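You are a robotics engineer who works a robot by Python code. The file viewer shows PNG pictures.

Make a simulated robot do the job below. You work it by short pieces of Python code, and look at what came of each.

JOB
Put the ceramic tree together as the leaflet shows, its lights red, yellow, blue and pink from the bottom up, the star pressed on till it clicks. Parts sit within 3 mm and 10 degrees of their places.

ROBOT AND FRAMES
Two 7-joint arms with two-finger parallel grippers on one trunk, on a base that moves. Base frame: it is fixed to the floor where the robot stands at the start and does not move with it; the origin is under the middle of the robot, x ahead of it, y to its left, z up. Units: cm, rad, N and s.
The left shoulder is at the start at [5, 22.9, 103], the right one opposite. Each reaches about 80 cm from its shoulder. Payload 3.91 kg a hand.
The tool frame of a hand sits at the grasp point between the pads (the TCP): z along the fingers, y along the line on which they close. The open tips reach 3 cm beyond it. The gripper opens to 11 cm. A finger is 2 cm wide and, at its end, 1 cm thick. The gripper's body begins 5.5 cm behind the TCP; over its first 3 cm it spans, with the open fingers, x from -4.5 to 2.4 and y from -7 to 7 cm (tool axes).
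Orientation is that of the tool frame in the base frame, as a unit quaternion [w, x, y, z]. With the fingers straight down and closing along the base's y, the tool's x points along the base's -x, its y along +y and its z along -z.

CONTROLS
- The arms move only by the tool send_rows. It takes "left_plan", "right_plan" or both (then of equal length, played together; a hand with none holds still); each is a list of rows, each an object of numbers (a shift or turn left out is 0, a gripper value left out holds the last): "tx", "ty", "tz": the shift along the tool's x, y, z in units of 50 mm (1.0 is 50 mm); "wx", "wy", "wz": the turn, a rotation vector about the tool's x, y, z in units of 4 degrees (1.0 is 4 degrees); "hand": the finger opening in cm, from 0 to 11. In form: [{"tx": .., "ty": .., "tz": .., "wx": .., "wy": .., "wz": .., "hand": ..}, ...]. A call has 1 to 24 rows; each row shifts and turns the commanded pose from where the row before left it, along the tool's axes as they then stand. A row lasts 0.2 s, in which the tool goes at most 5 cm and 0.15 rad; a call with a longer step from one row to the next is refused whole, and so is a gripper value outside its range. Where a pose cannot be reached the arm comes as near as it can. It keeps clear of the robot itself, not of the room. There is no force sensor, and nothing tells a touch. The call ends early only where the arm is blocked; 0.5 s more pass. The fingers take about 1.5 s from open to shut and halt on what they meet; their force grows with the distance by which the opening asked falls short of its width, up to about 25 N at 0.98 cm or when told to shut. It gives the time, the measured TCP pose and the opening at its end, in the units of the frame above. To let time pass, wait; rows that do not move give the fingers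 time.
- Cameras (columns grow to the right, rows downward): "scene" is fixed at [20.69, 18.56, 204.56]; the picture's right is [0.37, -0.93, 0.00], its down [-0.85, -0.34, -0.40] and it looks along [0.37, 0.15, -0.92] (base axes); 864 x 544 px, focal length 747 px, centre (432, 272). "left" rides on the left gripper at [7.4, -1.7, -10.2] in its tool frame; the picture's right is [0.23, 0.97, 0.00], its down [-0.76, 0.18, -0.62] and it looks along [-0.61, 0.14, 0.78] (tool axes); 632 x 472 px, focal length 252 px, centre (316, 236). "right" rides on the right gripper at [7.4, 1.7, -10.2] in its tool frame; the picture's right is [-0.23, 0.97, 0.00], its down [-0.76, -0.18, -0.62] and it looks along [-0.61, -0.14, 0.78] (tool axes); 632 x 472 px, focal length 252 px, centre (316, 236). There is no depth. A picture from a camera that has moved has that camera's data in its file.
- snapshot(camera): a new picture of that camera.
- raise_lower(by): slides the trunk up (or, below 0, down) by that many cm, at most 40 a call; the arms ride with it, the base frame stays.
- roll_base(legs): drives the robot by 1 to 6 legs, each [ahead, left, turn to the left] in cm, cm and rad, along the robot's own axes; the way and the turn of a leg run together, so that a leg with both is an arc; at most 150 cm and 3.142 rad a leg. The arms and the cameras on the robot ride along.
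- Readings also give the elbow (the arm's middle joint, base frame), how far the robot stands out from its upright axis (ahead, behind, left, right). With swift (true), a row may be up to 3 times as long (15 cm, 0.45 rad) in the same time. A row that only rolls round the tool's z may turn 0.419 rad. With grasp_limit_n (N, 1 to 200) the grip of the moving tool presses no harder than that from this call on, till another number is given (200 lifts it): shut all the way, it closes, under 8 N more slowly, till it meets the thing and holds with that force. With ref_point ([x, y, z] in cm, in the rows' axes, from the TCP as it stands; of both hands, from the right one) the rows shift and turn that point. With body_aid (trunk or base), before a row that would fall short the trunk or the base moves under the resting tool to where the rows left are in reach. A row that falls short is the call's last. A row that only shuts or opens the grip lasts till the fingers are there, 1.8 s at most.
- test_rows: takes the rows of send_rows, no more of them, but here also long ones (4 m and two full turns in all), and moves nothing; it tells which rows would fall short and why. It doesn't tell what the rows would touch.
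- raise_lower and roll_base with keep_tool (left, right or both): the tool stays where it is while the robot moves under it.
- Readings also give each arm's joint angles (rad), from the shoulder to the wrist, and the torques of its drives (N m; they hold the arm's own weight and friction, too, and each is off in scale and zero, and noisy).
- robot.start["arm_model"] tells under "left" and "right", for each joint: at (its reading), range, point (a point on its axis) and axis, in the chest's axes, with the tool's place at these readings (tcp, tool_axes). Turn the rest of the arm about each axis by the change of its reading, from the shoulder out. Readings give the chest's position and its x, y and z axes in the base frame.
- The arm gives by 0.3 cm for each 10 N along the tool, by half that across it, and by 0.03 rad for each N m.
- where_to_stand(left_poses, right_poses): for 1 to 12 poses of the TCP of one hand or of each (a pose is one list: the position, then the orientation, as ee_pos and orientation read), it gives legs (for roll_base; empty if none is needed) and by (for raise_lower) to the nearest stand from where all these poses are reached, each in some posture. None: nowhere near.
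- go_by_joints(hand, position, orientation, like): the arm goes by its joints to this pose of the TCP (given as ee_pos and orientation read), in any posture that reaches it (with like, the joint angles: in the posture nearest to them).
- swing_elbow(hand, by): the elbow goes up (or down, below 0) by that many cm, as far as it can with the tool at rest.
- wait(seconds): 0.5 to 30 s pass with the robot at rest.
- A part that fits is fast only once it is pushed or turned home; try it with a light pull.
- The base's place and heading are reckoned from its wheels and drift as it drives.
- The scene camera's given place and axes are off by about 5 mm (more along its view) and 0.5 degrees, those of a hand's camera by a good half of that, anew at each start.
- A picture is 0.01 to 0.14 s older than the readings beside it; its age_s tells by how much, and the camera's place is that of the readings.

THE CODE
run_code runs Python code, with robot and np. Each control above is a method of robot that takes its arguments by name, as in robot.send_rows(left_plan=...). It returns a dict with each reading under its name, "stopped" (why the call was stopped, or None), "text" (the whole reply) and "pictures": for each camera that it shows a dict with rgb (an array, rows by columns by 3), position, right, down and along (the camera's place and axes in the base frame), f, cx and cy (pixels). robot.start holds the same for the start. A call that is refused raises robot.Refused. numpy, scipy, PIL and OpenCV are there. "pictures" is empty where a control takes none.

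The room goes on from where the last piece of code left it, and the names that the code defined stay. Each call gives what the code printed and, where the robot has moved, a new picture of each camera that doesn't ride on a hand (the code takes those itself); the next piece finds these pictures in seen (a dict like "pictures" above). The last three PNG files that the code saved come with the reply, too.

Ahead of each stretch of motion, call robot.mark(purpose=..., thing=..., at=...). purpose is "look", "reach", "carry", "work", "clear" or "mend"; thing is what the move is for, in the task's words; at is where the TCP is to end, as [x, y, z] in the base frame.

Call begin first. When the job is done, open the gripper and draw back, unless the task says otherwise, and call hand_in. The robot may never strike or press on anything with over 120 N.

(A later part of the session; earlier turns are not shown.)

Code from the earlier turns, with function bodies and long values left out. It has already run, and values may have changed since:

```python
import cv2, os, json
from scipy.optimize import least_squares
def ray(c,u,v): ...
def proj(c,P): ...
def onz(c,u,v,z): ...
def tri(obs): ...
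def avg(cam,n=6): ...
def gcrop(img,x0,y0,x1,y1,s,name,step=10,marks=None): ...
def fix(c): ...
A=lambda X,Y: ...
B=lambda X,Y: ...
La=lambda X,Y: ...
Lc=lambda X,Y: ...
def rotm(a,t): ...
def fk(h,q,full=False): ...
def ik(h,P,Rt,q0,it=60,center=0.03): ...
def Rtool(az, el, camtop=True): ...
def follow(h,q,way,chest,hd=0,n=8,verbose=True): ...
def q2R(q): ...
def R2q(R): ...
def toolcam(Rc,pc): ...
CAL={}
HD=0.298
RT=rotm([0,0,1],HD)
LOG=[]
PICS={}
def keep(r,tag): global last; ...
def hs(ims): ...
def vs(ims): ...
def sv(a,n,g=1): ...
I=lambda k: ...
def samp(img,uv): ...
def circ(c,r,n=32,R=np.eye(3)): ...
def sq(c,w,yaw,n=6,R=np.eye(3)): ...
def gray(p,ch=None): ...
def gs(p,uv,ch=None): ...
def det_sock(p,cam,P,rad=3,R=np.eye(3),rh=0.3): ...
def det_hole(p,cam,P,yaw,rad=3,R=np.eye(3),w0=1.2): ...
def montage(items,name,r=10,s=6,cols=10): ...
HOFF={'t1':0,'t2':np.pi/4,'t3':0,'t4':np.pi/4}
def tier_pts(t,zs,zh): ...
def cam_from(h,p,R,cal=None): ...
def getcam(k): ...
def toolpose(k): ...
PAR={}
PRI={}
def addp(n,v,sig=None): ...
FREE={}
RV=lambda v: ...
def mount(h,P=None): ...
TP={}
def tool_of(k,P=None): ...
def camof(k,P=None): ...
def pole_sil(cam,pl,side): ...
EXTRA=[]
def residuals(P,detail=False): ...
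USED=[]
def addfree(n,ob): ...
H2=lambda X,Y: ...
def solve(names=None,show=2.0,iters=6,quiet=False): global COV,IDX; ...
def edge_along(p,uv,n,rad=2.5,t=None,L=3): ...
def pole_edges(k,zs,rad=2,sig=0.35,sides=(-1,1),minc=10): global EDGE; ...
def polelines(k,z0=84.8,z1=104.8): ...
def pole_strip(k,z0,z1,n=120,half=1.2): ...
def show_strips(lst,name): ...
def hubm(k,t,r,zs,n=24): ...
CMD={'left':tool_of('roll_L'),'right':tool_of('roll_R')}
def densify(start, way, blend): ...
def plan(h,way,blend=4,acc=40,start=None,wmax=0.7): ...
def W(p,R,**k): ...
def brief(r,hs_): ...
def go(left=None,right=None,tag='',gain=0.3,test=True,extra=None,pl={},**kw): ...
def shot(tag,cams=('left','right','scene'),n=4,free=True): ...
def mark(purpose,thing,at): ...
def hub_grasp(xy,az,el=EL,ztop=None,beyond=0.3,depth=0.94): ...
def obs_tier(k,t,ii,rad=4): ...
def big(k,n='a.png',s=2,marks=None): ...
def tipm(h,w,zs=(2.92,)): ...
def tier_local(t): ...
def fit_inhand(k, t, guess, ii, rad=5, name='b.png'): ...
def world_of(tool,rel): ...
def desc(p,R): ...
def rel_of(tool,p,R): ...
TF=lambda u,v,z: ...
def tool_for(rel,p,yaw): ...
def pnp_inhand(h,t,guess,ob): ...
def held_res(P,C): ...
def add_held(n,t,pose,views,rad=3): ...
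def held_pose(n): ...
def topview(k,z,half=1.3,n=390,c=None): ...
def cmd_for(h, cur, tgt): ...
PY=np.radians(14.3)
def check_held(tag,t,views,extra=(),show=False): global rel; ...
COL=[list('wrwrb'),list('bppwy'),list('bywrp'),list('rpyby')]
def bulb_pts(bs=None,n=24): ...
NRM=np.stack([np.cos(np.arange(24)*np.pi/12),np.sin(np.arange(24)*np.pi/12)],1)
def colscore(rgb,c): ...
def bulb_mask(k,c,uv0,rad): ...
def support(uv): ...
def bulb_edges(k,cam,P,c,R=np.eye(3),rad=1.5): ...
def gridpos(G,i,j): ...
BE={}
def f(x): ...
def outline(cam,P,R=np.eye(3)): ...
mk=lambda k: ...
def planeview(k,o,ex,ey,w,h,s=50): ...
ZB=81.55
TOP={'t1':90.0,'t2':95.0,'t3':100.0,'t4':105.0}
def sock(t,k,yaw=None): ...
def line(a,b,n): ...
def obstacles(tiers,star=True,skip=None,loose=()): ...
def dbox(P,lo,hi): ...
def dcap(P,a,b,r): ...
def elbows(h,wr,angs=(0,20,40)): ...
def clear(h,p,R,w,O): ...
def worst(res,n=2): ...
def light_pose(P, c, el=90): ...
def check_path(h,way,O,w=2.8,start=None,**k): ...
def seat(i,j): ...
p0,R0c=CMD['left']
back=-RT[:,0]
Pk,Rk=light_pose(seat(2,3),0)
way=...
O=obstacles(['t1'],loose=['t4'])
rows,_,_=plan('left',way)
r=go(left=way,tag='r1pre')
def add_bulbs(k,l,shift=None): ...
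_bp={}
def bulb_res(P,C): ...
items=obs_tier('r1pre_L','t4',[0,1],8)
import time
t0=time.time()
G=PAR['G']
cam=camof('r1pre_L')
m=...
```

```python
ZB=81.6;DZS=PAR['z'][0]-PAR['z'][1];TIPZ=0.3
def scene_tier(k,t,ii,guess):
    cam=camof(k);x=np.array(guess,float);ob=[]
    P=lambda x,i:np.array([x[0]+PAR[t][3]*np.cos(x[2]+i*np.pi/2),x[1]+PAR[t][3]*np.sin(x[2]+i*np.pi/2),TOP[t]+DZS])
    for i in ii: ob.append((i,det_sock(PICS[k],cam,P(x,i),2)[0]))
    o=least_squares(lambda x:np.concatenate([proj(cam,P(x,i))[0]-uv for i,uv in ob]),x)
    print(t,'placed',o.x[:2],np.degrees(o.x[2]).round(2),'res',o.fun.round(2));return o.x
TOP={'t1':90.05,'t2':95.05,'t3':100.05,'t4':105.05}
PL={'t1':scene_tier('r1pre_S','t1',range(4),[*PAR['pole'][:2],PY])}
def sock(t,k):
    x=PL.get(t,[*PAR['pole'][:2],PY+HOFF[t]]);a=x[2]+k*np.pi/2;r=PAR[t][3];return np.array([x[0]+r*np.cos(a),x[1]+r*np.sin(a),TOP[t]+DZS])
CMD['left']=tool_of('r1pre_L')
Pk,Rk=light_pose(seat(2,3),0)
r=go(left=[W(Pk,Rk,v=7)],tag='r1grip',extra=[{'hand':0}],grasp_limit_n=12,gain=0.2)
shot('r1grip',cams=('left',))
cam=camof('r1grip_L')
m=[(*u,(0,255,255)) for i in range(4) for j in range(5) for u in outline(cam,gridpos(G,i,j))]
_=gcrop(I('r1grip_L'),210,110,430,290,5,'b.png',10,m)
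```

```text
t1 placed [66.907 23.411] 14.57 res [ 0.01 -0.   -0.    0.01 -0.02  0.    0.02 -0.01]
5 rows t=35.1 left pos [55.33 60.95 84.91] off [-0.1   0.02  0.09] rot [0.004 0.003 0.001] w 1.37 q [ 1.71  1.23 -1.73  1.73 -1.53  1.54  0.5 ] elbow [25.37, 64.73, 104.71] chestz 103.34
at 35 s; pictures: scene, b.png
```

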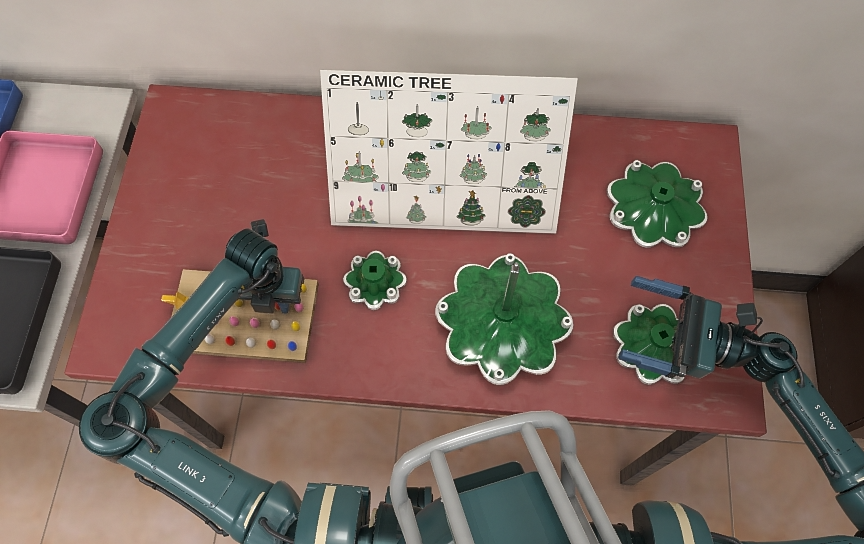

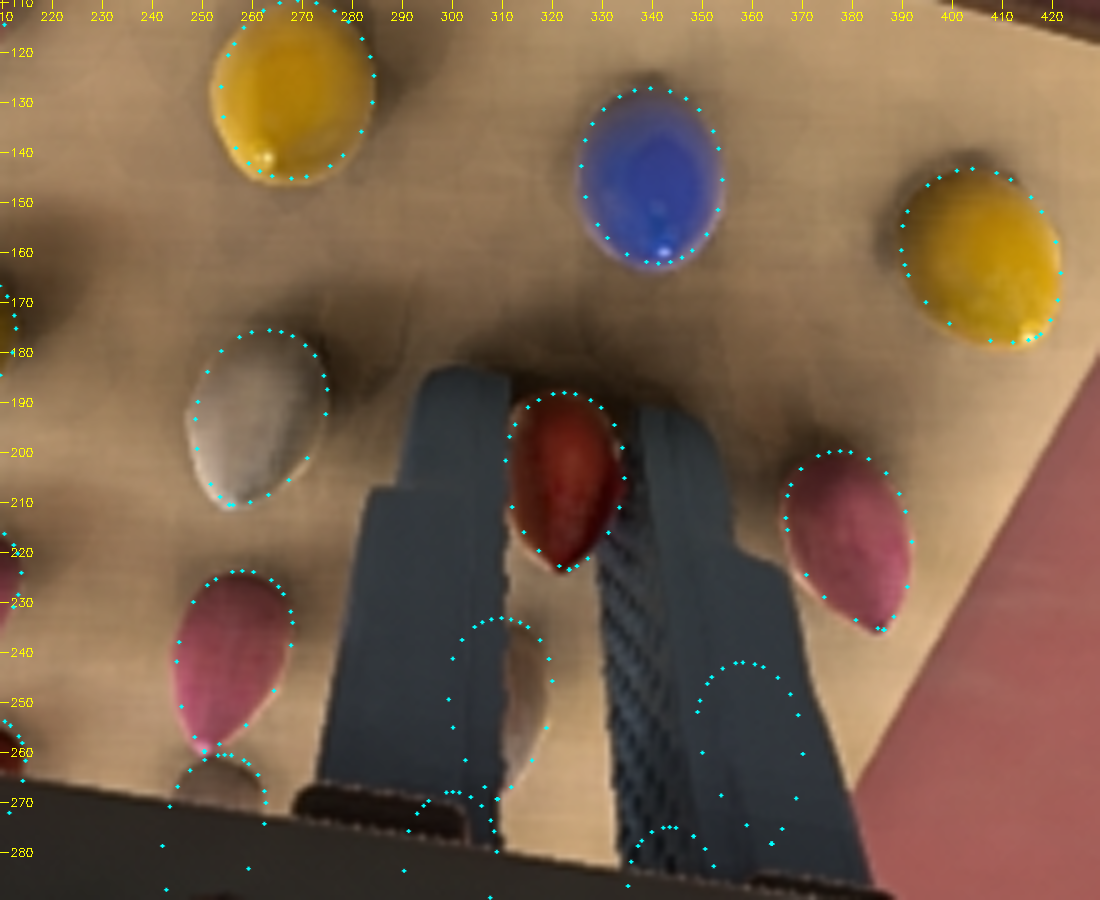

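```python
def localize_board(k,l):
    cam=camof(k);Es={}
    for i,j in l:
        E=bulb_edges(k,cam,gridpos(G,i,j),COL[i][j])
        if E is not None:Es[(i,j)]=E
    p,R=TP[k];pts=bulb_pts()
    def f(x):
        c=cam_from('left',p+x[:3],RV(x[3:])@R)
        return np.concatenate([support(proj(c,gridpos(G,i,j)+pts))-(E*NRM).sum(1) for (i,j),E in Es.items()]+[x[:3]/0.08,x[3:]/0.002])
    o=least_squares(f,np.zeros(6),loss='soft_l1',f_scale=1.0);PAR['d_'+k]=o.x;PRI['d_'+k]=(np.zeros(6),np.array([.06]*3+[.002]*3))
    print('board fix',o.x,'rms',np.sqrt(np.mean(o.fun**2)).round(2));return tool_of(k)
tl=localize_board('r1grip_L',[(3,0),(3,1),(3,2),(3,3),(3,4),(2,0),(2,1),(2,4),(1,0),(1,1)])
seat_t=tl[1].T@(seat(2,3)-tl[0]);print('seat in tool',seat_t)
CMD['left']=tl
Ps,Rs=light_pose(sock('t1',1),0)
way=[W(tl[0]+[0,0,2.2],tl[1],v=7,b=0.5),W(tl[0]+[0,0,9.5],tl[1],b=6),W(Ps+[0,0,4.0]+RT[:,1]*3,Rs,b=3),W(Ps+[0,0,2.4],Rs,v=10)]
mark('carry','red light',Ps)
r=go(left=way,tag='r1over')
shot('r1over')
cam=camof('r1over_L')
m=[(*u,(0,255,255)) for u in outline(toolcam(*CAL['left']),seat_t+[0,0,-(G[2]-ZB)],np.diag([1,-1,-1.]))]+[(*u,(255,255,0)) for u in proj(cam,circ(sock('t1',1),0.3,12))]
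_=big('r1over_L');_=gcrop(I('r1over_L'),280,140,370,235,11,'b.png',10,m)
u=proj(camof('roll_R'),sock('t1',1)+[0,0,2])[0]
_=gcrop(I('r1over_R'),u[0]-30,u[1]-30,u[0]+30,u[1]+30,14,'c.png',10,proj(camof('roll_R'),[sock('t1',1)+[0,0,z] for z in (0,1,2,3)]))
```

```text
board fix [ 0.045 -0.018 -0.01   0.001  0.001  0.   ] rms 0.82
seat in tool [0.068 0.049 3.269]
13 rows t=38.1 left pos [64.07 33.55 92.99] off [-0.21  0.03  0.11] rot [-0.002 -0.     0.001] w 1.37 q [ 1.83  0.54 -1.63  1.72 -1.34  1.61  1.18] elbow [43.38, 55.18, 110.31] chestz 103.36
at 38 s; pictures: scene, a.png, b.png, c.png
```

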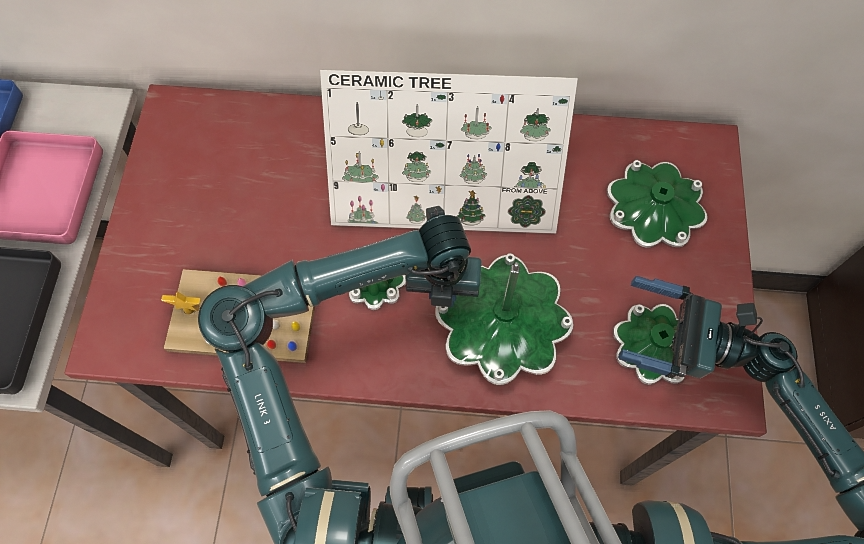

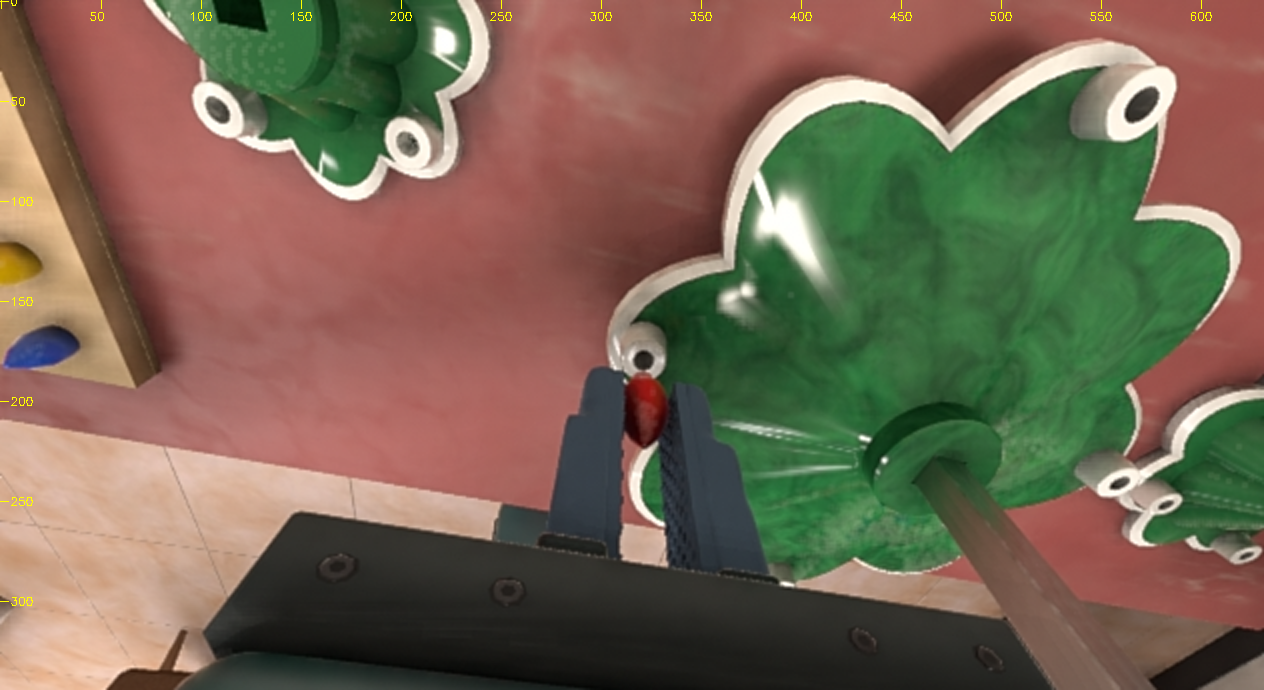

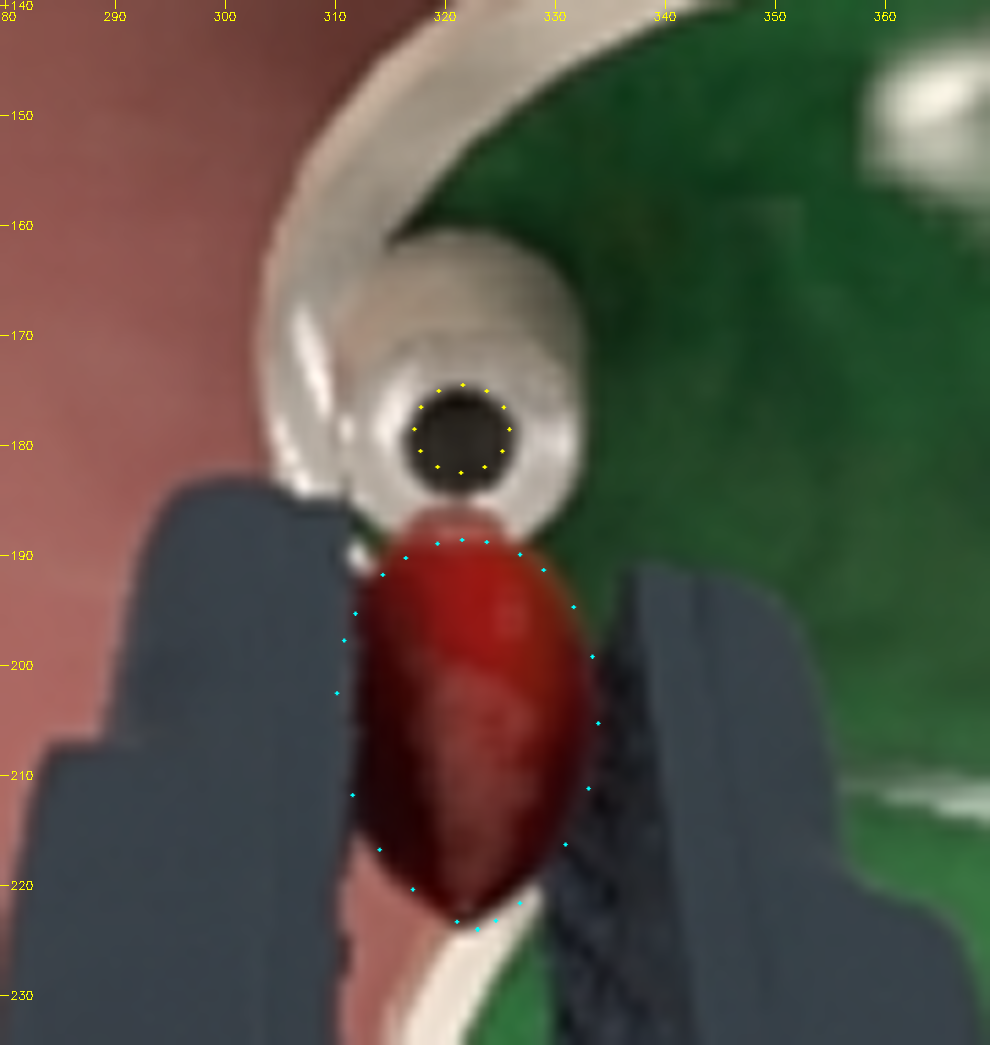

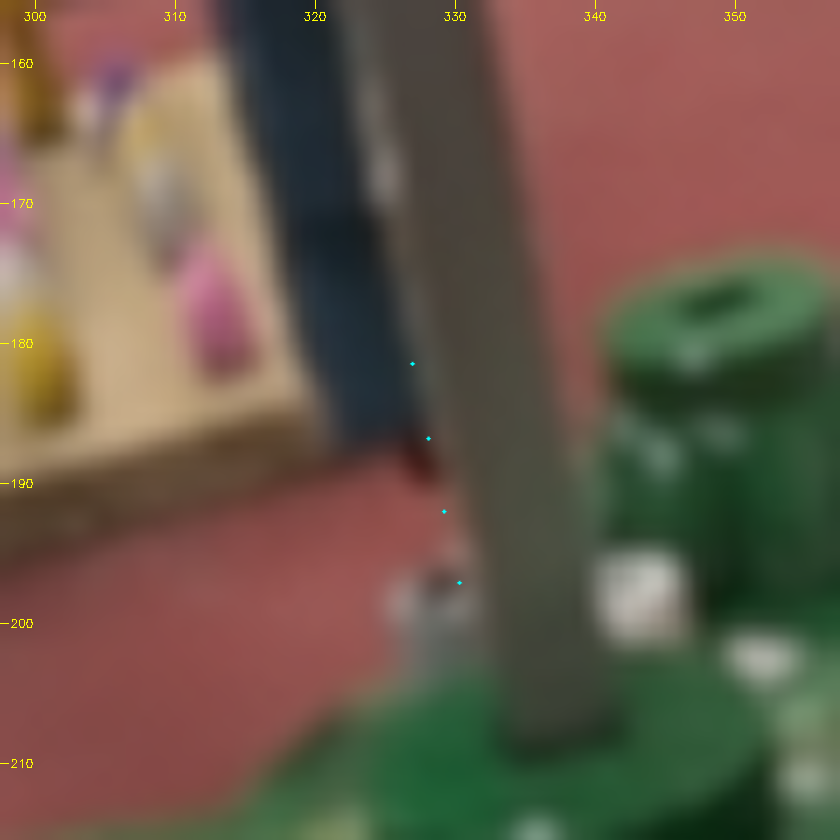

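```python
def fit_circle(k,cam,P,r0,sign_in_dark=True,skip=None,rad=1.5,n=24,R=np.eye(3)):
    # edge points of a level circle; returns the 3D centre (z kept) and the radius
    P=np.array(P,float);r=r0
    for it in range(3):
        pts=circ(P,r,n,R);uv=proj(cam,pts);t=np.roll(uv,-1,0)-np.roll(uv,1,0);t/=np.linalg.norm(t,axis=1)[:,None];N=np.stack([t[:,1],-t[:,0]],1)
        N*=np.sign(((uv-uv.mean(0))*N).sum(1))[:,None]
        E=np.array([edge_along(PICS[k],u,nn,rad,L=0.01)[0] for u,nn in zip(uv,N)]);ok=np.ones(n,bool) if skip is None else ~skip(uv,N)
        o=least_squares(lambda x:((proj(cam,circ(P+R@[x[0],x[1],0],x[2],n,R))-E)*N).sum(1)[ok],[0,0,r],loss='soft_l1',f_scale=0.3)
        P=P+R@[o.x[0],o.x[1],0];r=o.x[2]
    return P,r,np.sqrt(np.mean(o.fun**2))
def localize_tree(k,feats):
    # feats: list of (3D point, kind)
    cam=camof(k);ob=[];items=[]
    for P in feats:
        pr=proj(cam,P)[0]
        uv,s=det_sock(PICS[k],cam,P,4,rh=0.35);ob.append((P,uv));items.append((k,'',uv,pr))
    p,R=TP[k]
    def f(x):
        c=cam_from(PICS[k]['cam'],p+x[:3],RV(x[3:])@R);return np.concatenate([(proj(c,P)[0]-uv)/0.4 for P,uv in ob]+[x[:3]/0.08,x[3:]/0.002])
    o=least_squares(f,np.zeros(6),loss='soft_l1',f_scale=2.0);PAR['d_'+k]=o.x;PRI['d_'+k]=(np.zeros(6),np.array([.06]*3+[.002]*3))
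    print('tree fix',o.x,'res',o.fun[:-6].round(1));return items
t4p=tier_pts(PAR['t4'],*PAR['z'])
items=localize_tree('r1over_L',[sock('t1',1),sock('t1',0),sock('t1',3),t4p[1],t4p[2]]);montage(items,'a.png',r=16)
tl=tool_of('r1over_L');cam=camof('r1over_L')
S,rh,e=fit_circle('r1over_L',cam,sock('t1',1),0.35,skip=lambda uv,N:N[:,1]>0.9);print('socket',S,rh,e,'model',sock('t1',1),'in tool',tl[1].T@(S-tl[0]))
tc=toolcam(*CAL['left'])
for L_ in (1.0,1.1,1.2,1.3,1.4):
    uv=proj(tc,circ(seat_t+[0,0,L_],0.29,48));print(L_,'top v',uv[:,1].min().round(2),'u',uv[:,0].mean().round(2))
print(I('r1over_L')[182:192,313:329,1])
print(I('r1over_L')[182:192,313:329,0])
```

```text
tree fix [ 0.117  0.061  0.04   0.001 -0.001 -0.   ] res [ 0.2 -1.2  0.2  0.3 -0.   0.1 -0.4  0.3 -0.1  0. ]
socket [64.296 33.531 87.257] 0.363279184275969 0.10825377408472647 model [64.281 33.516 87.257] in tool [0.046 0.086 5.734]
1.0 top v 185.49 u 321.34
1.1 top v 184.77 u 321.31
1.2 top v 184.05 u 321.27
1.3 top v 183.34 u 321.24
1.4 top v 182.64 u 321.21
[[172 178 188 168  92  45  44  41  37  34  38  42  64 136 185 180]
 [172 172 181 187 148  80  43  44  37  36  41  45 106 184 182 172]
 [174 170 177 186 187 144  87  68  51  57  92 115 170 192 180 172]
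 [186 172 173 176 180 177 150 130 100 117 182 201 192 182 176 175]
 [153 171 172 168 154 115 100  94  86  94 118 138 172 176 176 178]
 [ 92 148 169 151 105  78  79  81  76  78  82  90 124 172 177 160]
 [ 61  84 106 106  76  65  71  91  88  86  84  80  97 155 149  90]
 [ 79  56  65  62  49  46  50  56  54  52  52  52  60  84  75  47]
 [117  60  46  33  27  27  27  32  34  33  30  31  35  41  49  57]
 [134  66  32  26  24  23  23  24  25  27  26  26  30  33  38  48]]
[[183 188 198 176  99  50  49  45  41  39  42  48  69 144 192 188]
 [182 182 192 196 156  86  49  50  43  42  48  50 112 192 190 180]
 [184 180 187 196 196 154  98  80  63  68 102 124 178 200 188 181]
 [194 180 182 187 194 196 173 154 125 141 204 219 205 192 186 184]
 [155 177 182 185 180 151 141 136 128 136 158 170 193 189 186 186]
 [ 86 149 182 180 150 133 138 138 134 138 142 140 159 192 189 165]
 [ 50  83 127 150 139 137 145 164 162 164 163 152 152 191 168  96]
 [ 76  66 102 125 130 133 139 147 148 150 150 147 141 144 114  64]
 [129  90 102 113 120 126 130 138 144 147 146 144 138 129 116  98]
 [160 114 103 113 121 127 132 138 144 150 151 150 148 139 127 114]]
at 38 s; pictures: a.png
```

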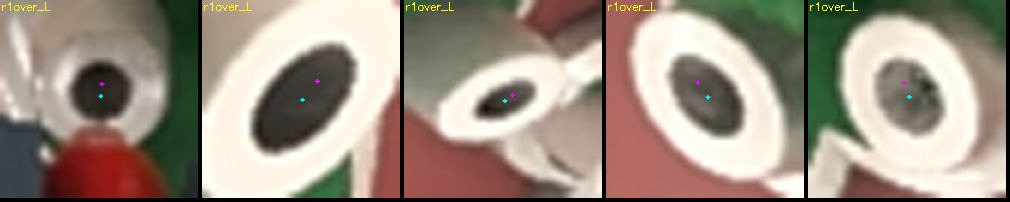

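```python
CMD['left']=tl
d=S-(tl[0]+tl[1]@seat_t);print(d)
Rv=tl[1]
r=go(left=[W(tl[0]+[d[0],d[1],-0.6],Rv,v=5,b=0.3),W(tl[0]+d-[0,0,0.1],Rv,v=3)],tag='r1in',gain=0)
shot('r1in',free=False)
print(LOG[-2][1]['left_joint torques'],r['left_joint torques'])
items=localize_tree('r1in_L',[sock('t1',0),sock('t1',3),t4p[1],t4p[2]])
tl=tool_of('r1in_L');cam=camof('r1in_L');print('socket in tool',tl[1].T@(S-tl[0]))
FL=np.diag([1,-1,-1.])
m=[(*u,(0,255,255)) for u in outline(toolcam(*CAL['left']),seat_t+[0,0,-(G[2]-ZB)],FL)]+[(*u,(255,255,0)) for u in proj(cam,circ(S,0.73,24))]
_=gcrop(I('r1in_L'),280,150,370,235,11,'b.png',10,m)
```

```text
[-0.008 -0.042 -2.465]
5 rows t=39.7 left pos [64.06 33.42 90.46] off [-0.15 -0.14  0.03] rot [-0.002  0.     0.001] w 1.37 q [ 1.79  0.55 -1.67  1.74 -1.38  1.56  1.19] elbow [44.0, 56.04, 109.52] chestz 103.55 
[12.83, 0.04, 5.48, -0.26, -0.09, -0.1, 0.01] [11.94, -0.4, 4.87, -0.06, -0.15, -0.15, 0.01]
tree fix [ 0.174  0.102  0.016  0.001 -0.001 -0.   ] res [-0.   0.1  0.2 -0.2 -0.1 -0.1 -0.1 -0.4]
socket in tool [0.063 0.039 3.221]
at 40 s; pictures: scene, b.png
```

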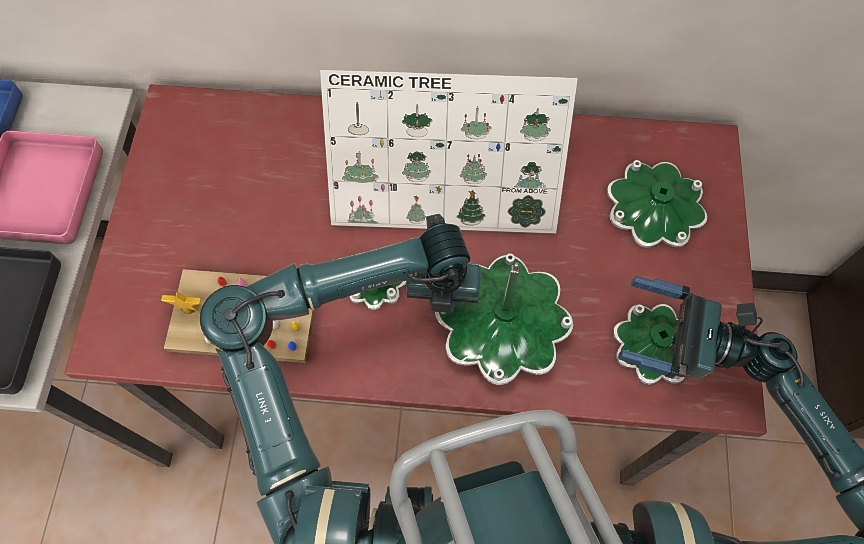

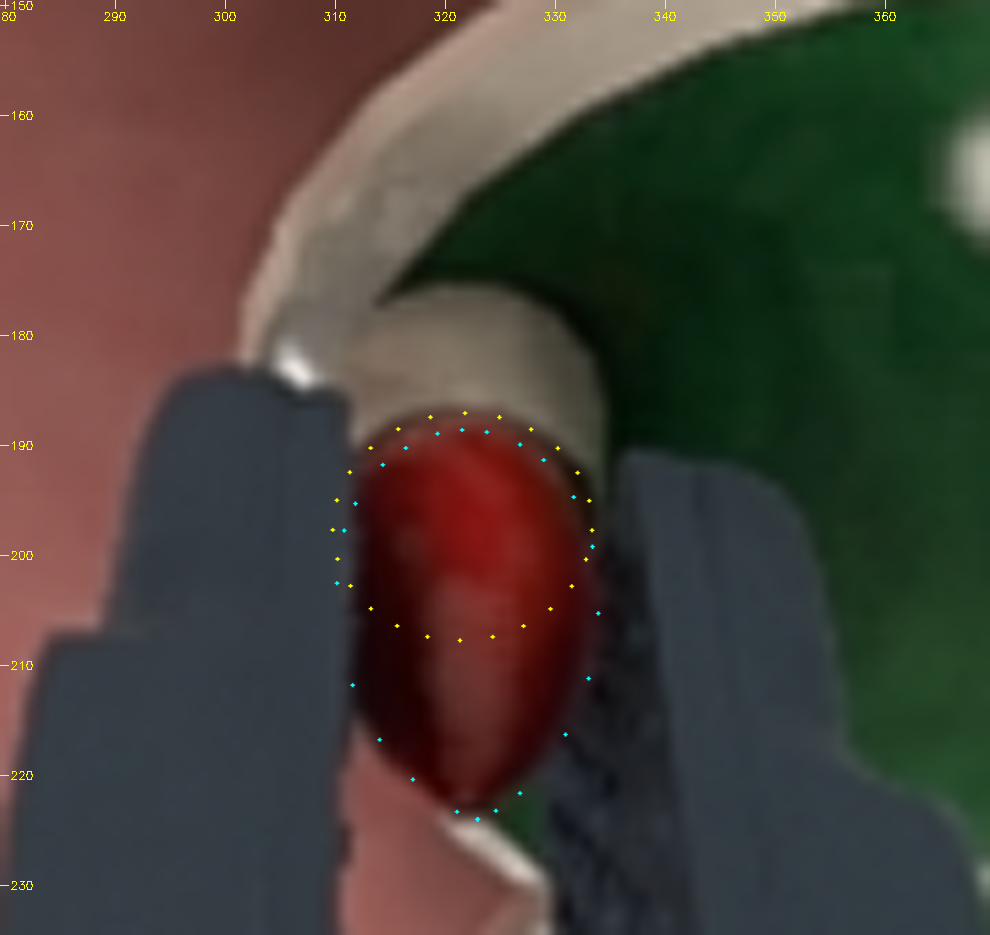

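```python
taken={(2,3)};placed={('t1',1)};tiers_on=['t1'];loose=['t2','t3','t4'];star_on_board=True
def obs_now(skip=None):
    O=obstacles(tiers_on,loose=[t for t in loose],star=star_on_board)
    for t in tiers_on: O.pop(t+'L')
    P=[sock(*s) for s in placed if s!=skip]
    if P:O['lights']=(np.vstack([line(p+[0,0,.6],p+[0,0,2.1],4) for p in P]),0.7)
    return O
def visible_bulbs(k,excl):
    cam=camof(k);tc=toolcam(*CAL['left']);out=[]
    for i in range(4):
        for j in range(5):
            if COL[i][j]=='w' or (i,j) in taken or (i,j)==excl:continue
            uv=outline(cam,gridpos(G,i,j))
            if uv.min()<6 or uv[:,0].max()>625:continue
            if (uv[:,1]>250+(uv[:,0]-150)*0.15).any():continue
            lo=292-np.clip(uv[:,1]-185,0,None)*0.3-4;hi=352+np.clip(uv[:,1]-195,0,None)*0.35+4
            if ((uv[:,1]>178)&(uv[:,0]>lo)&(uv[:,0]<hi)).any():continue
            out.append((i,j))
    return out
OFFB=np.zeros(3)
def fetch(tag,ij,c,out_way,el=90,right=None,first_open=True,approach=None):
    # let go of the last thing, travel to light ij, grip it
    global seat_t,up_t,color
    color={'r':'red','y':'yellow','b':'blue','p':'pink'}[COL[ij[0]][ij[1]]]
    Pk,Rk=light_pose(seat(*ij),c,el)
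    way=out_way+[W(Pk+[0,0,7.5],Rk,b=4.2),W(Pk+[0,0,2.0],Rk,v=16,b=0),W(Pk,Rk,v=7)]
    check_path('left',way,obs_now())
    if first_open:
        mark('clear',first_open,way[0]['p']);keep(robot.send_rows(left_plan=[{'hand':2.8}]),'open')
    mark('reach',color+' light',Pk)
    go(left=way,right=right,tag=tag+'grip',extra=None if right else [{'hand':0}],grasp_limit_n=12,gain=0.2)
    if right: keep(robot.send_rows(left_plan=[{'hand':0}],grasp_limit_n=12),tag+'grip')
    shot(tag+'grip',cams=('left',));k=tag+'grip_L'
    tl=localize_board(k,visible_bulbs(k,ij));CMD['left']=tl
    seat_t=tl[1].T@(seat(*ij)-tl[0]);up_t=tl[1].T@[0,0,1.];print('seat in tool',seat_t,'width',last['left_width']);taken.add(ij)
    assert 1.2<last['left_width']<1.5
def bulbR():
    x=np.cross([0,1,0],up_t);x/=np.linalg.norm(x);return np.stack([x,np.cross(up_t,x),up_t],1)
HOV=2.6;STEM=1.03
def hover_pose(t,k,c,el=90,h=HOV):
    R=Rtool(c+np.degrees(HD),el);return sock(t,k)+[0,0,h]-R@seat_t,R
def carry(tag,t,k,c,mid,el=90,lift=8.5):
    Ph,Rh=hover_pose(t,k,c,el);p,R=CMD['left']
    way=[W(p+[0,0,2.0],R,v=8,b=0.4),W(p+[0,0,lift],R,b=5.5)]+mid(Ph,Rh)+[W(Ph,Rh,v=12)]
    check_path('left',way,obs_now(),w=1.4)
    mark('carry',color+' light',Ph-[0,0,HOV]);go(left=way,tag=tag+'over');shot(tag+'over')
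def in_view(cam,P):
    u=proj(cam,P)[0];z=(P-cam['position'])@cam['along']
    if z<3 or not(12<u[0]<620 and 12<u[1]<247+(u[0]-150)*0.15):return False
    return not(u[1]>175 and 280-(u[1]-185)*0.3<u[0]<364+(u[1]-195)*0.35)
def free_socks(k,t,kk):
    cam=camof(k);out=[]
    for j in range(4):
        P=sock(t,j)
        if j==kk or (t,j) in placed or not in_view(cam,P):continue
        a=cam['position'];d=P-a;s=np.linspace(0,1,60)[:,None];Q=a+s*d;rr=np.linalg.norm(Q[:,:2]-PAR['pole'][:2],axis=1);hz=TOP[t]-Q[:,2]
        if (rr<np.where(hz<0,1.4,2.6+np.clip(hz-1.1,0,None)*(PAR[t][3]-2.8)/3.2))[:-4].any():continue
        out.append(P)
    return out
def measure(tag,t,kk,extra=()):
    global S,stem_t
    k=tag+'over_L';items=localize_tree(k,[sock(t,kk)]+free_socks(k,t,kk)+list(extra));tl=tool_of(k);cam=camof(k);tc=toolcam(*CAL['left'])
    S,rh,e=fit_circle(k,cam,sock(t,kk),0.36,skip=lambda uv,N:N[:,1]>0.85)
    E0=seat_t-STEM*up_t;Rb=bulbR();uv=proj(tc,circ(E0,0.29,36,Rb));N=uv-uv.mean(0);N/=np.linalg.norm(N,axis=1)[:,None];ok=N[:,1]<-0.55
    sh=np.zeros(2)
    for it in range(2):
        E=np.array([edge_along(PICS[k],u+sh,n,1.5,L=0.01)[0] for u,n in zip(uv[ok],N[ok])])
        sh=least_squares(lambda x:((uv[ok]+x-E)*N[ok]).sum(1),sh,loss='soft_l1',f_scale=0.3).x
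    o,dd=ray(tc,*(proj(tc,E0)[0]+sh));stem_t=o+dd*((E0-o)@up_t)/(dd@up_t)
    print(f'hole r {rh:.3f} rms {e:.2f} vs map {(S-sock(t,kk)).round(2)}; stem shift px {sh.round(2)} cm {(stem_t-E0).round(3)}')
    print('hole minus stem end',(S-(tl[0]+tl[1]@stem_t)).round(3))
    m=[(*u,(0,255,255)) for u in outline(tc,seat_t+up_t*(G[2]-ZB),Rb)]+[(*u,(255,255,0)) for u in proj(cam,circ(S,rh,12))]+[(*u,(0,255,0)) for u in uv[ok][::2]+sh]
    cx,cy=proj(tc,seat_t)[0];g=lambda kk_,m_:gcrop(I(kk_),cx-28,cy-40,cx+28,cy+34,9,None,10,m_)
    sv(hs([g(tag+'grip_L',m[:24]),g(k,m)]),'b.png',0.8)
    sv(big(k,None,1.5,[(*it[2],(0,255,255)) for it in items]),'a.png')
    CMD['left']=tl
def insert(tag,t,kk,push=0.1,wstem=0.6):
    p,R=CMD['left'];E0=seat_t-STEM*up_t;d=S-(p+R@(wstem*stem_t+(1-wstem)*E0));dz=(S-(p+R@seat_t))[2]
    go(left=[W(p+[d[0],d[1],-0.7],R,v=6,b=0.3),W(p+[d[0],d[1],dz-push],R,v=3)],tag=tag+'in',gain=0)
    shot(tag+'in',free=False);k=tag+'in_L';tc=toolcam(*CAL['left'])
    cx,cy=[int(a) for a in proj(tc,seat_t+up_t*1.2)[0]]
    a=I(tag+'over_L')[cy-13:cy+13,cx-6:cx+8].astype(np.float32);b=I(k)[cy-23:cy+23,cx-12:cx+14].astype(np.float32)
    cc=cv2.matchTemplate(b,a,cv2.TM_CCOEFF_NORMED);iy,ix=np.unravel_index(cc.argmax(),cc.shape)
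    zerr=last['left_ee_pos'][2]-CMD['left'][0][2]
    print('slip px',ix-6,iy-10,'match',cc.max().round(2),'z over command',round(zerr,2),'dtorque',np.round(np.array(last['left_joint torques'])-LOG[-2][1]['left_joint torques'],1))
    m=[(*u,(0,255,255)) for u in outline(tc,seat_t+up_t*(G[2]-ZB),bulbR())]+[(*u,(255,255,0)) for u in proj(tc,circ(seat_t,0.74,24,bulbR()))]
    cx,cy=proj(tc,seat_t)[0];sv(hs([gcrop(I(k),cx-28,cy-40,cx+28,cy+34,9,None,10,m),gcrop(I(k),cx-28,cy-40,cx+28,cy+34,9,None,10)]),'c.png',0.8)
    ok=abs(iy-10)<=1 and abs(ix-6)<=1 and zerr<0.35
    CMD['left']=(CMD['left'][0]+[0,0,0.0],CMD['left'][1])
    if ok: placed.add((t,kk))
    return ok
def rise(h=4.0,b=1.2):
    p,R=CMD['left'];return W(p+[0,0,h],R,v=14,b=b)
CMD['left']=(tl[0]-[0,0,0.05],tl[1])
fetch('r2',(3,0),0,[rise(5,2)],first_open='red light')
carry('r2','t1',0,0,lambda Ph,Rh:[W(TF(81.5,20,94.8),Rh,b=10),W(Ph+[0,0,1.2]+RT[:,1]*2.5,Rh,b=2)])
measure('r2','t1',0)
```

```text
path clearance [(0.6, 'lights', 'finger', 0), (1.6, 't1', 'finger', 0), (2.2, 'star', 'body', 588), (3.2, 'pole', 'body', 0)]
17 rows t=45.0 left pos [55.55 72.22 84.84] off [-0.15 -0.07  0.02] rot [-0.002 -0.002  0.001] w 1.39 q [ 1.73  1.2  -1.78  1.31 -1.5   1.53  0.11] elbow [26.4, 64.71, 104.71] chestz 102.97 
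board fix [ 0.075 -0.257 -0.219  0.007 -0.001  0.001] rms 5.94
seat in tool [ 0.149 -0.254  3.003] width 1.39
path clearance [(1.1, 'star', 'body', 0), (4.1, 'pole', 'fore', 588), (4.5, 't1', 'finger', 588), (6.2, 'looset4', 'finger', 312)]
17 rows t=48.9 left pos [76.75 25.94 93.24] off [-0.19  0.19  0.38] rot [-0.009  0.003  0.001] w 1.39 q [ 1.78  0.04 -1.64  0.97 -1.36  1.64  0.93] elbow [51.17, 42.21, 109.81] chestz 103.3 
tree fix [-0.065  0.049  0.011  0.     0.     0.   ] res [-0.3  0.1]
hole r 0.357 rms 0.12 vs map [-0.09 -0.04  0.  ]; stem shift px [3.11 0.21] cm [ 0.031  0.198 -0.001]
hole minus stem end [ 0.083 -0.027 -1.845]
at 49 s; pictures: scene, b.png, a.png
```

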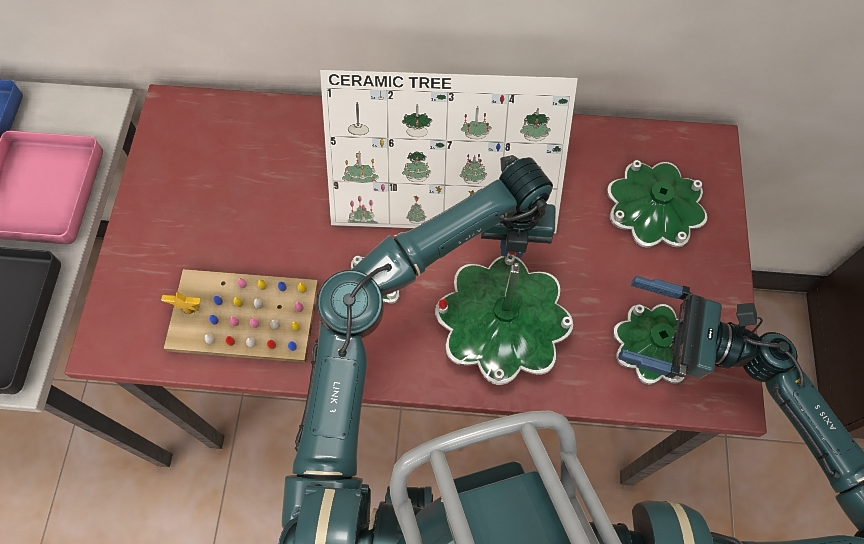

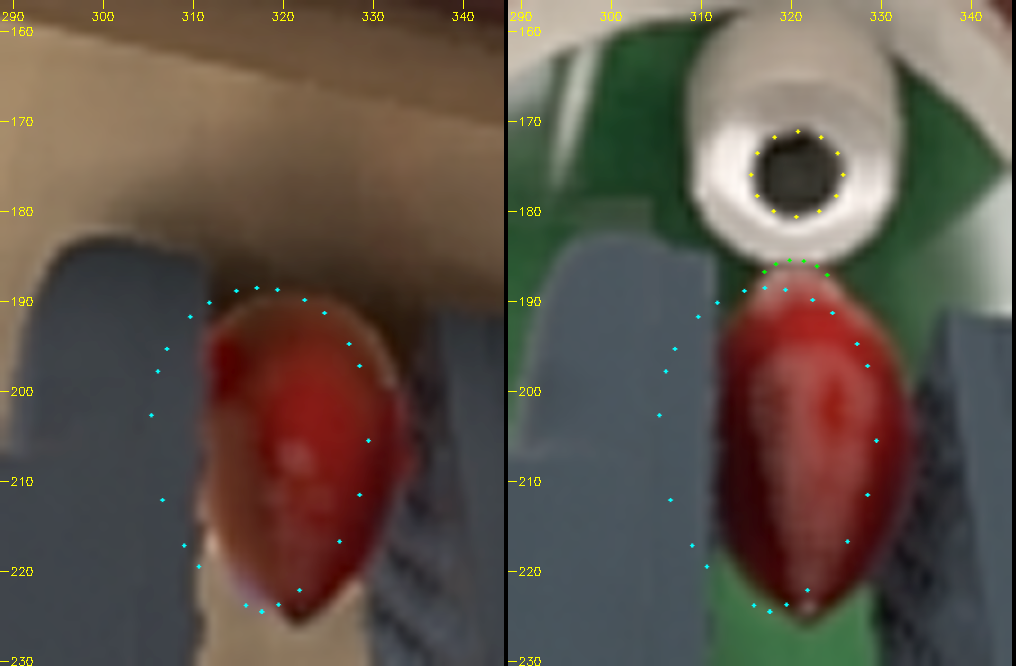

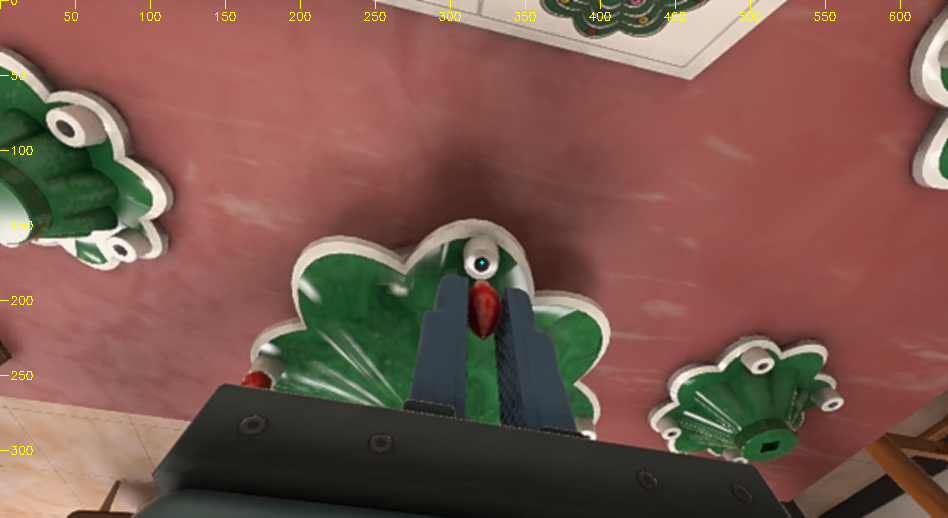

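```python
def bulb_edges2(k,cam,P,R=np.eye(3),rad=2.5):
    uv=outline(cam,P,R);return np.array([edge_along(PICS[k],u,n,rad,L=0.01)[0] for u,n in zip(uv,NRM)])
def localize_board(k,l):
    PAR.pop('d_'+k,None);cam=camof(k);Es={};pts=bulb_pts()
    for i,j in l:
        E=bulb_edges(k,cam,gridpos(G,i,j),COL[i][j])
        if E is None:continue
        r_=support(proj(cam,gridpos(G,i,j)+pts))-(E*NRM).sum(1);sh=r_@NRM/12;rest=r_-NRM@sh
        if np.abs(sh).max()<6 and np.median(np.abs(rest))<0.9:Es[(i,j)]=E
    p,R=TP[k]
    def f(x):
        c=cam_from('left',p+x[:3],RV(x[3:])@R)
        return np.concatenate([support(proj(c,gridpos(G,i,j)+pts))-(E*NRM).sum(1) for (i,j),E in Es.items()]+[x[:3]/0.06,x[3:]/0.0015])
    o=least_squares(f,np.zeros(6),loss='soft_l1',f_scale=1.0);PAR['d_'+k]=o.x;PRI['d_'+k]=(np.zeros(6),np.array([.06]*3+[.002]*3))
    print('board fix',o.x,'rms',np.sqrt(np.mean(o.fun**2)).round(2),'bulbs',len(Es),'of',len(l));return tool_of(k)
def localize_tree(k,feats):
    PAR.pop('d_'+k,None);cam=camof(k);ob=[];items=[]
    for n,P in enumerate(feats):
        pr=proj(cam,P)[0];uv,s=det_sock(PICS[k],cam,P,5,rh=0.35)
        Q=onz(cam,*uv,P[2]);Q,rh,e=fit_circle(k,cam,Q,0.36,skip=(lambda uv,N:N[:,1]>0.85) if n==0 else None);uv=proj(cam,Q)[0]
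        if n==0 or (abs(rh-0.36)<0.05 and e<0.6): ob.append((P,uv));items.append((k,'',uv,pr))
    p,R=TP[k]
    def f(x):
        c=cam_from(PICS[k]['cam'],p+x[:3],RV(x[3:])@R);return np.concatenate([(proj(c,P)[0]-uv)/0.5 for P,uv in ob]+[x[:3]/[0.12,0.12,0.06],x[3:]/0.002])
    o=least_squares(f,np.zeros(6),loss='soft_l1',f_scale=2.0);PAR['d_'+k]=o.x;PRI['d_'+k]=(np.zeros(6),np.array([.06]*3+[.002]*3))
    print('tree fix',o.x,'res',o.fun[:-6].round(1));return items
def loose_socks(k):
    cam=camof(k);out=[]
    for t in loose:
        for P in tier_pts(PAR[t],*PAR['z'])[:4]:
            d=(cam['position']-P)[:2];e=(P[:2]-PAR[t][:2])
            if in_view(cam,P) and d@e>-0.2*np.linalg.norm(d)*np.linalg.norm(e):out.append(P)
    return out
taken.discard((3,0));tl=localize_board('r2grip_L',visible_bulbs('r2grip_L',(3,0)));taken.add((3,0))
seat_t=tl[1].T@(seat(3,0)-tl[0]);up_t=tl[1].T@[0,0,1.];print(seat_t,up_t)
PICS['r2over_L']['cmd']=None;TP.pop('r2over_L')
measure('r2','t1',0,loose_socks('r2over_L'))
```

```text
board fix [ 0.129 -0.033 -0.048  0.003  0.     0.001] rms 0.82 bulbs 3 of 3
[ 0.039 -0.066  3.172] [ 0.002 -0.002 -1.   ]
tree fix [ 0.137  0.111  0.076  0.001 -0.    -0.001] res [ 0.2  0.4  0.1 -0.   0.3  0.1 -0.3 -0.3 -0.3 -0.1]
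hole r 0.359 rms 0.12 vs map [0.01 0.02 0.  ]; stem shift px [ 1.05 -0.85] cm [0.076 0.051 0.   ]
hole minus stem end [ 0.081 -0.007 -1.805]
at 49 s; pictures: b.png, a.png
```

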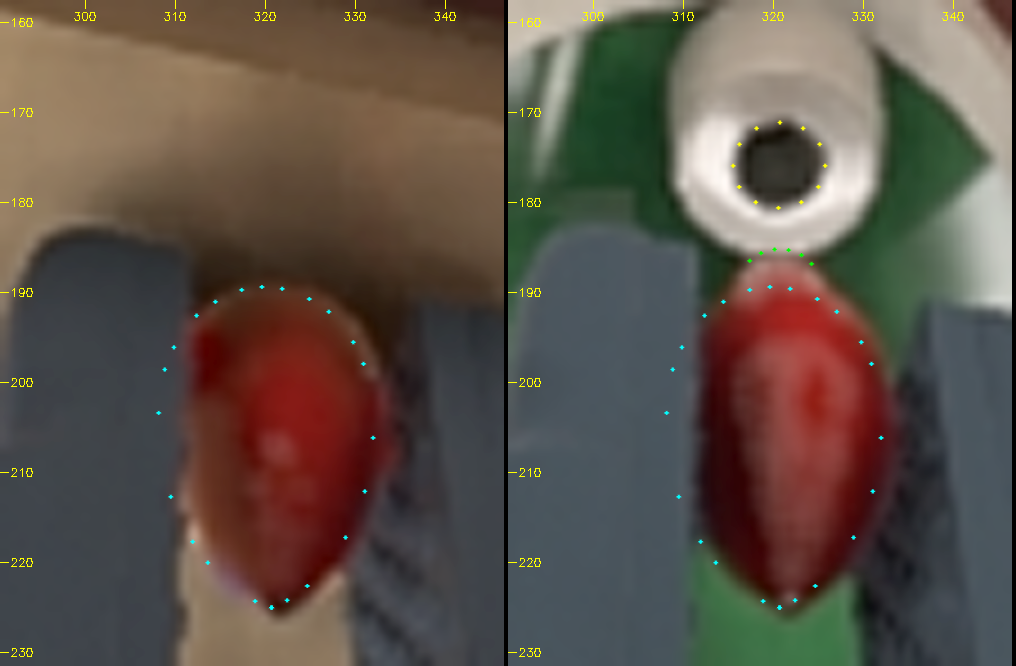

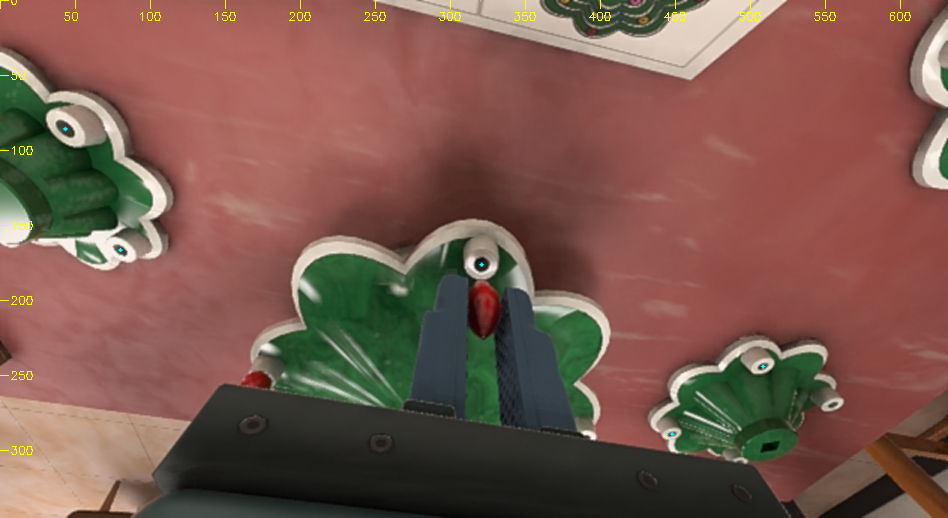

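```python
seat_t[1]=0.02
print(insert('r2','t1',0,wstem=0.3))
O=obs_now()
for c,el in ((-180,105),(-135,105),(-150,108),(0,72),(-90,105),(-120,105)):
    print(c,el,clear('left',*light_pose(sock('t1',3),c,el),2.8,O)['pole'],end=' ')
    q=follow('left',np.array(last['left_joint angles']),[('a',RT.T@light_pose(sock('t1',2),c,el)[0]+[0,0,4],Rtool(c,el)),('s3',RT.T@light_pose(sock('t1',3),c,el)[0],Rtool(c,el))],np.array([26.07,3.02,103.35]),verbose=False);print(q.round(2))
```

```text
5 rows t=50.2 left pos [77.09 26.05 90.34] off [ 0.12 -0.03  0.01] rot [-0.001  0.001  0.002] w 1.39 q [ 1.74  0.05 -1.66  0.98 -1.38  1.59  0.94] elbow [51.63, 42.36, 108.28] chestz 103.3 
slip px 0 1 match 0.96 z over command 0.01 dtorque [ 0.1  0.5 -0.3  0.7 -0.1 -0.   0.1]
True
-180 105 (2.3, 'fore') [ 2.97 -0.4  -2.57  1.63  0.67  0.72  3.  ]
-135 105 (2.2, 'fore') [ 1.91 -0.22 -1.79  1.24 -1.37  1.57 -0.94]
-150 108 (2.9, 'fore') [ 1.92 -0.19 -1.79  1.35 -1.45  1.52 -1.12]
0 72 (3.0, 'fore') [ 1.9  -0.07 -1.75  1.51 -1.54  1.39  1.58]
-90 105 (1.2, 'fore') [ 1.87 -0.32 -1.81  0.97 -1.24  1.71 -0.34]
-120 105 (1.9, 'fore') [ 1.9  -0.26 -1.8   1.15 -1.33  1.62 -0.74]
at 50 s; pictures: scene, c.png
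```

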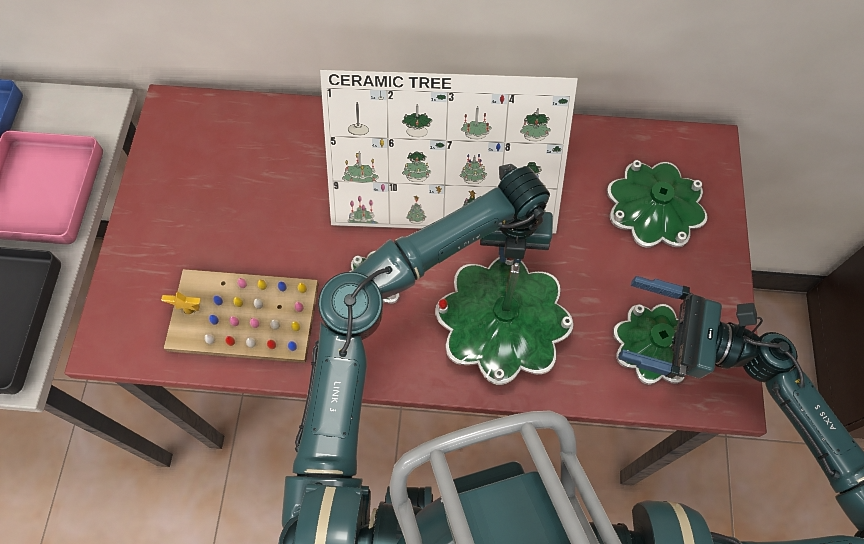

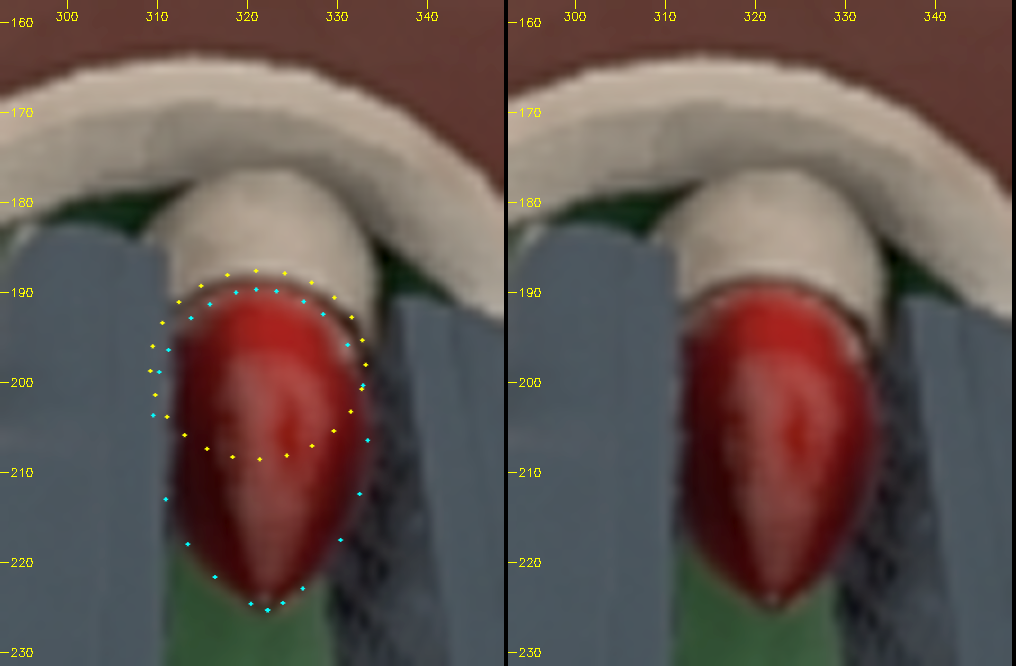

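```python
_fetch=fetch
def fetch(*a,**k):
    _fetch(*a,**k);seat_t[1]=0.02
Rc_=lambda c,el=90:Rtool(c+np.degrees(HD),el)
fetch('r3',(0,1),-80,[rise(4.5,1.5),W(TF(80,20,95),Rc_(-10),b=10)],first_open='red light')
carry('r3','t1',2,-80,lambda Ph,Rh:[W(Ph+[0,0,1.6]+RT[:,1]*4,Rh,b=3)])
measure('r3','t1',2,loose_socks('r3over_L'))
```

```text
path clearance [(0.7, 'lights', 'finger', 0), (1.5, 't1', 'finger', 0), (2.9, 'pole', 'fore', 0), (3.7, 'star', 'body', 588)]
20 rows t=56.3 left pos [46.43 65.62 84.88] off [-0.   -0.06  0.06] rot [-0.002  0.001 -0.003] w 1.38 q [ 1.63  1.53 -1.63  1.85 -1.57  1.58 -1.08] elbow [16.53, 64.69, 103.44] chestz 103.58 
board fix [ 0.084 -0.135 -0.098  0.    -0.001 -0.001] rms 0.76 bulbs 8 of 8
seat in tool [-0.2   -0.022  3.15 ] width 1.38
path clearance [(2.9, 'pole', 'body', 588), (3.1, 'star', 'body', 0), (4.2, 't1', 'finger', 588), (7.9, 'lights', 'finger', 468)]
16 rows t=60.0 left pos [57.21 20.83 93.11] off [0.3  0.21 0.1 ] rot [-0.002 -0.003  0.007] w 1.38 q [ 1.86  0.3  -1.57  1.92 -1.29  1.56  0.23] elbow [47.63, 49.41, 111.94] chestz 103.43 
tree fix [-0.02   0.027  0.004  0.     0.    -0.   ] res [-0.   0.1]
hole r 0.376 rms 0.06 vs map [ 0. -0.  0.]; stem shift px [-0.05  0.17] cm [-0.013 -0.    -0.   ]
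hole minus stem end [-0.171 -0.175 -1.645]
at 60 s; pictures: scene, b.png, a.png
```

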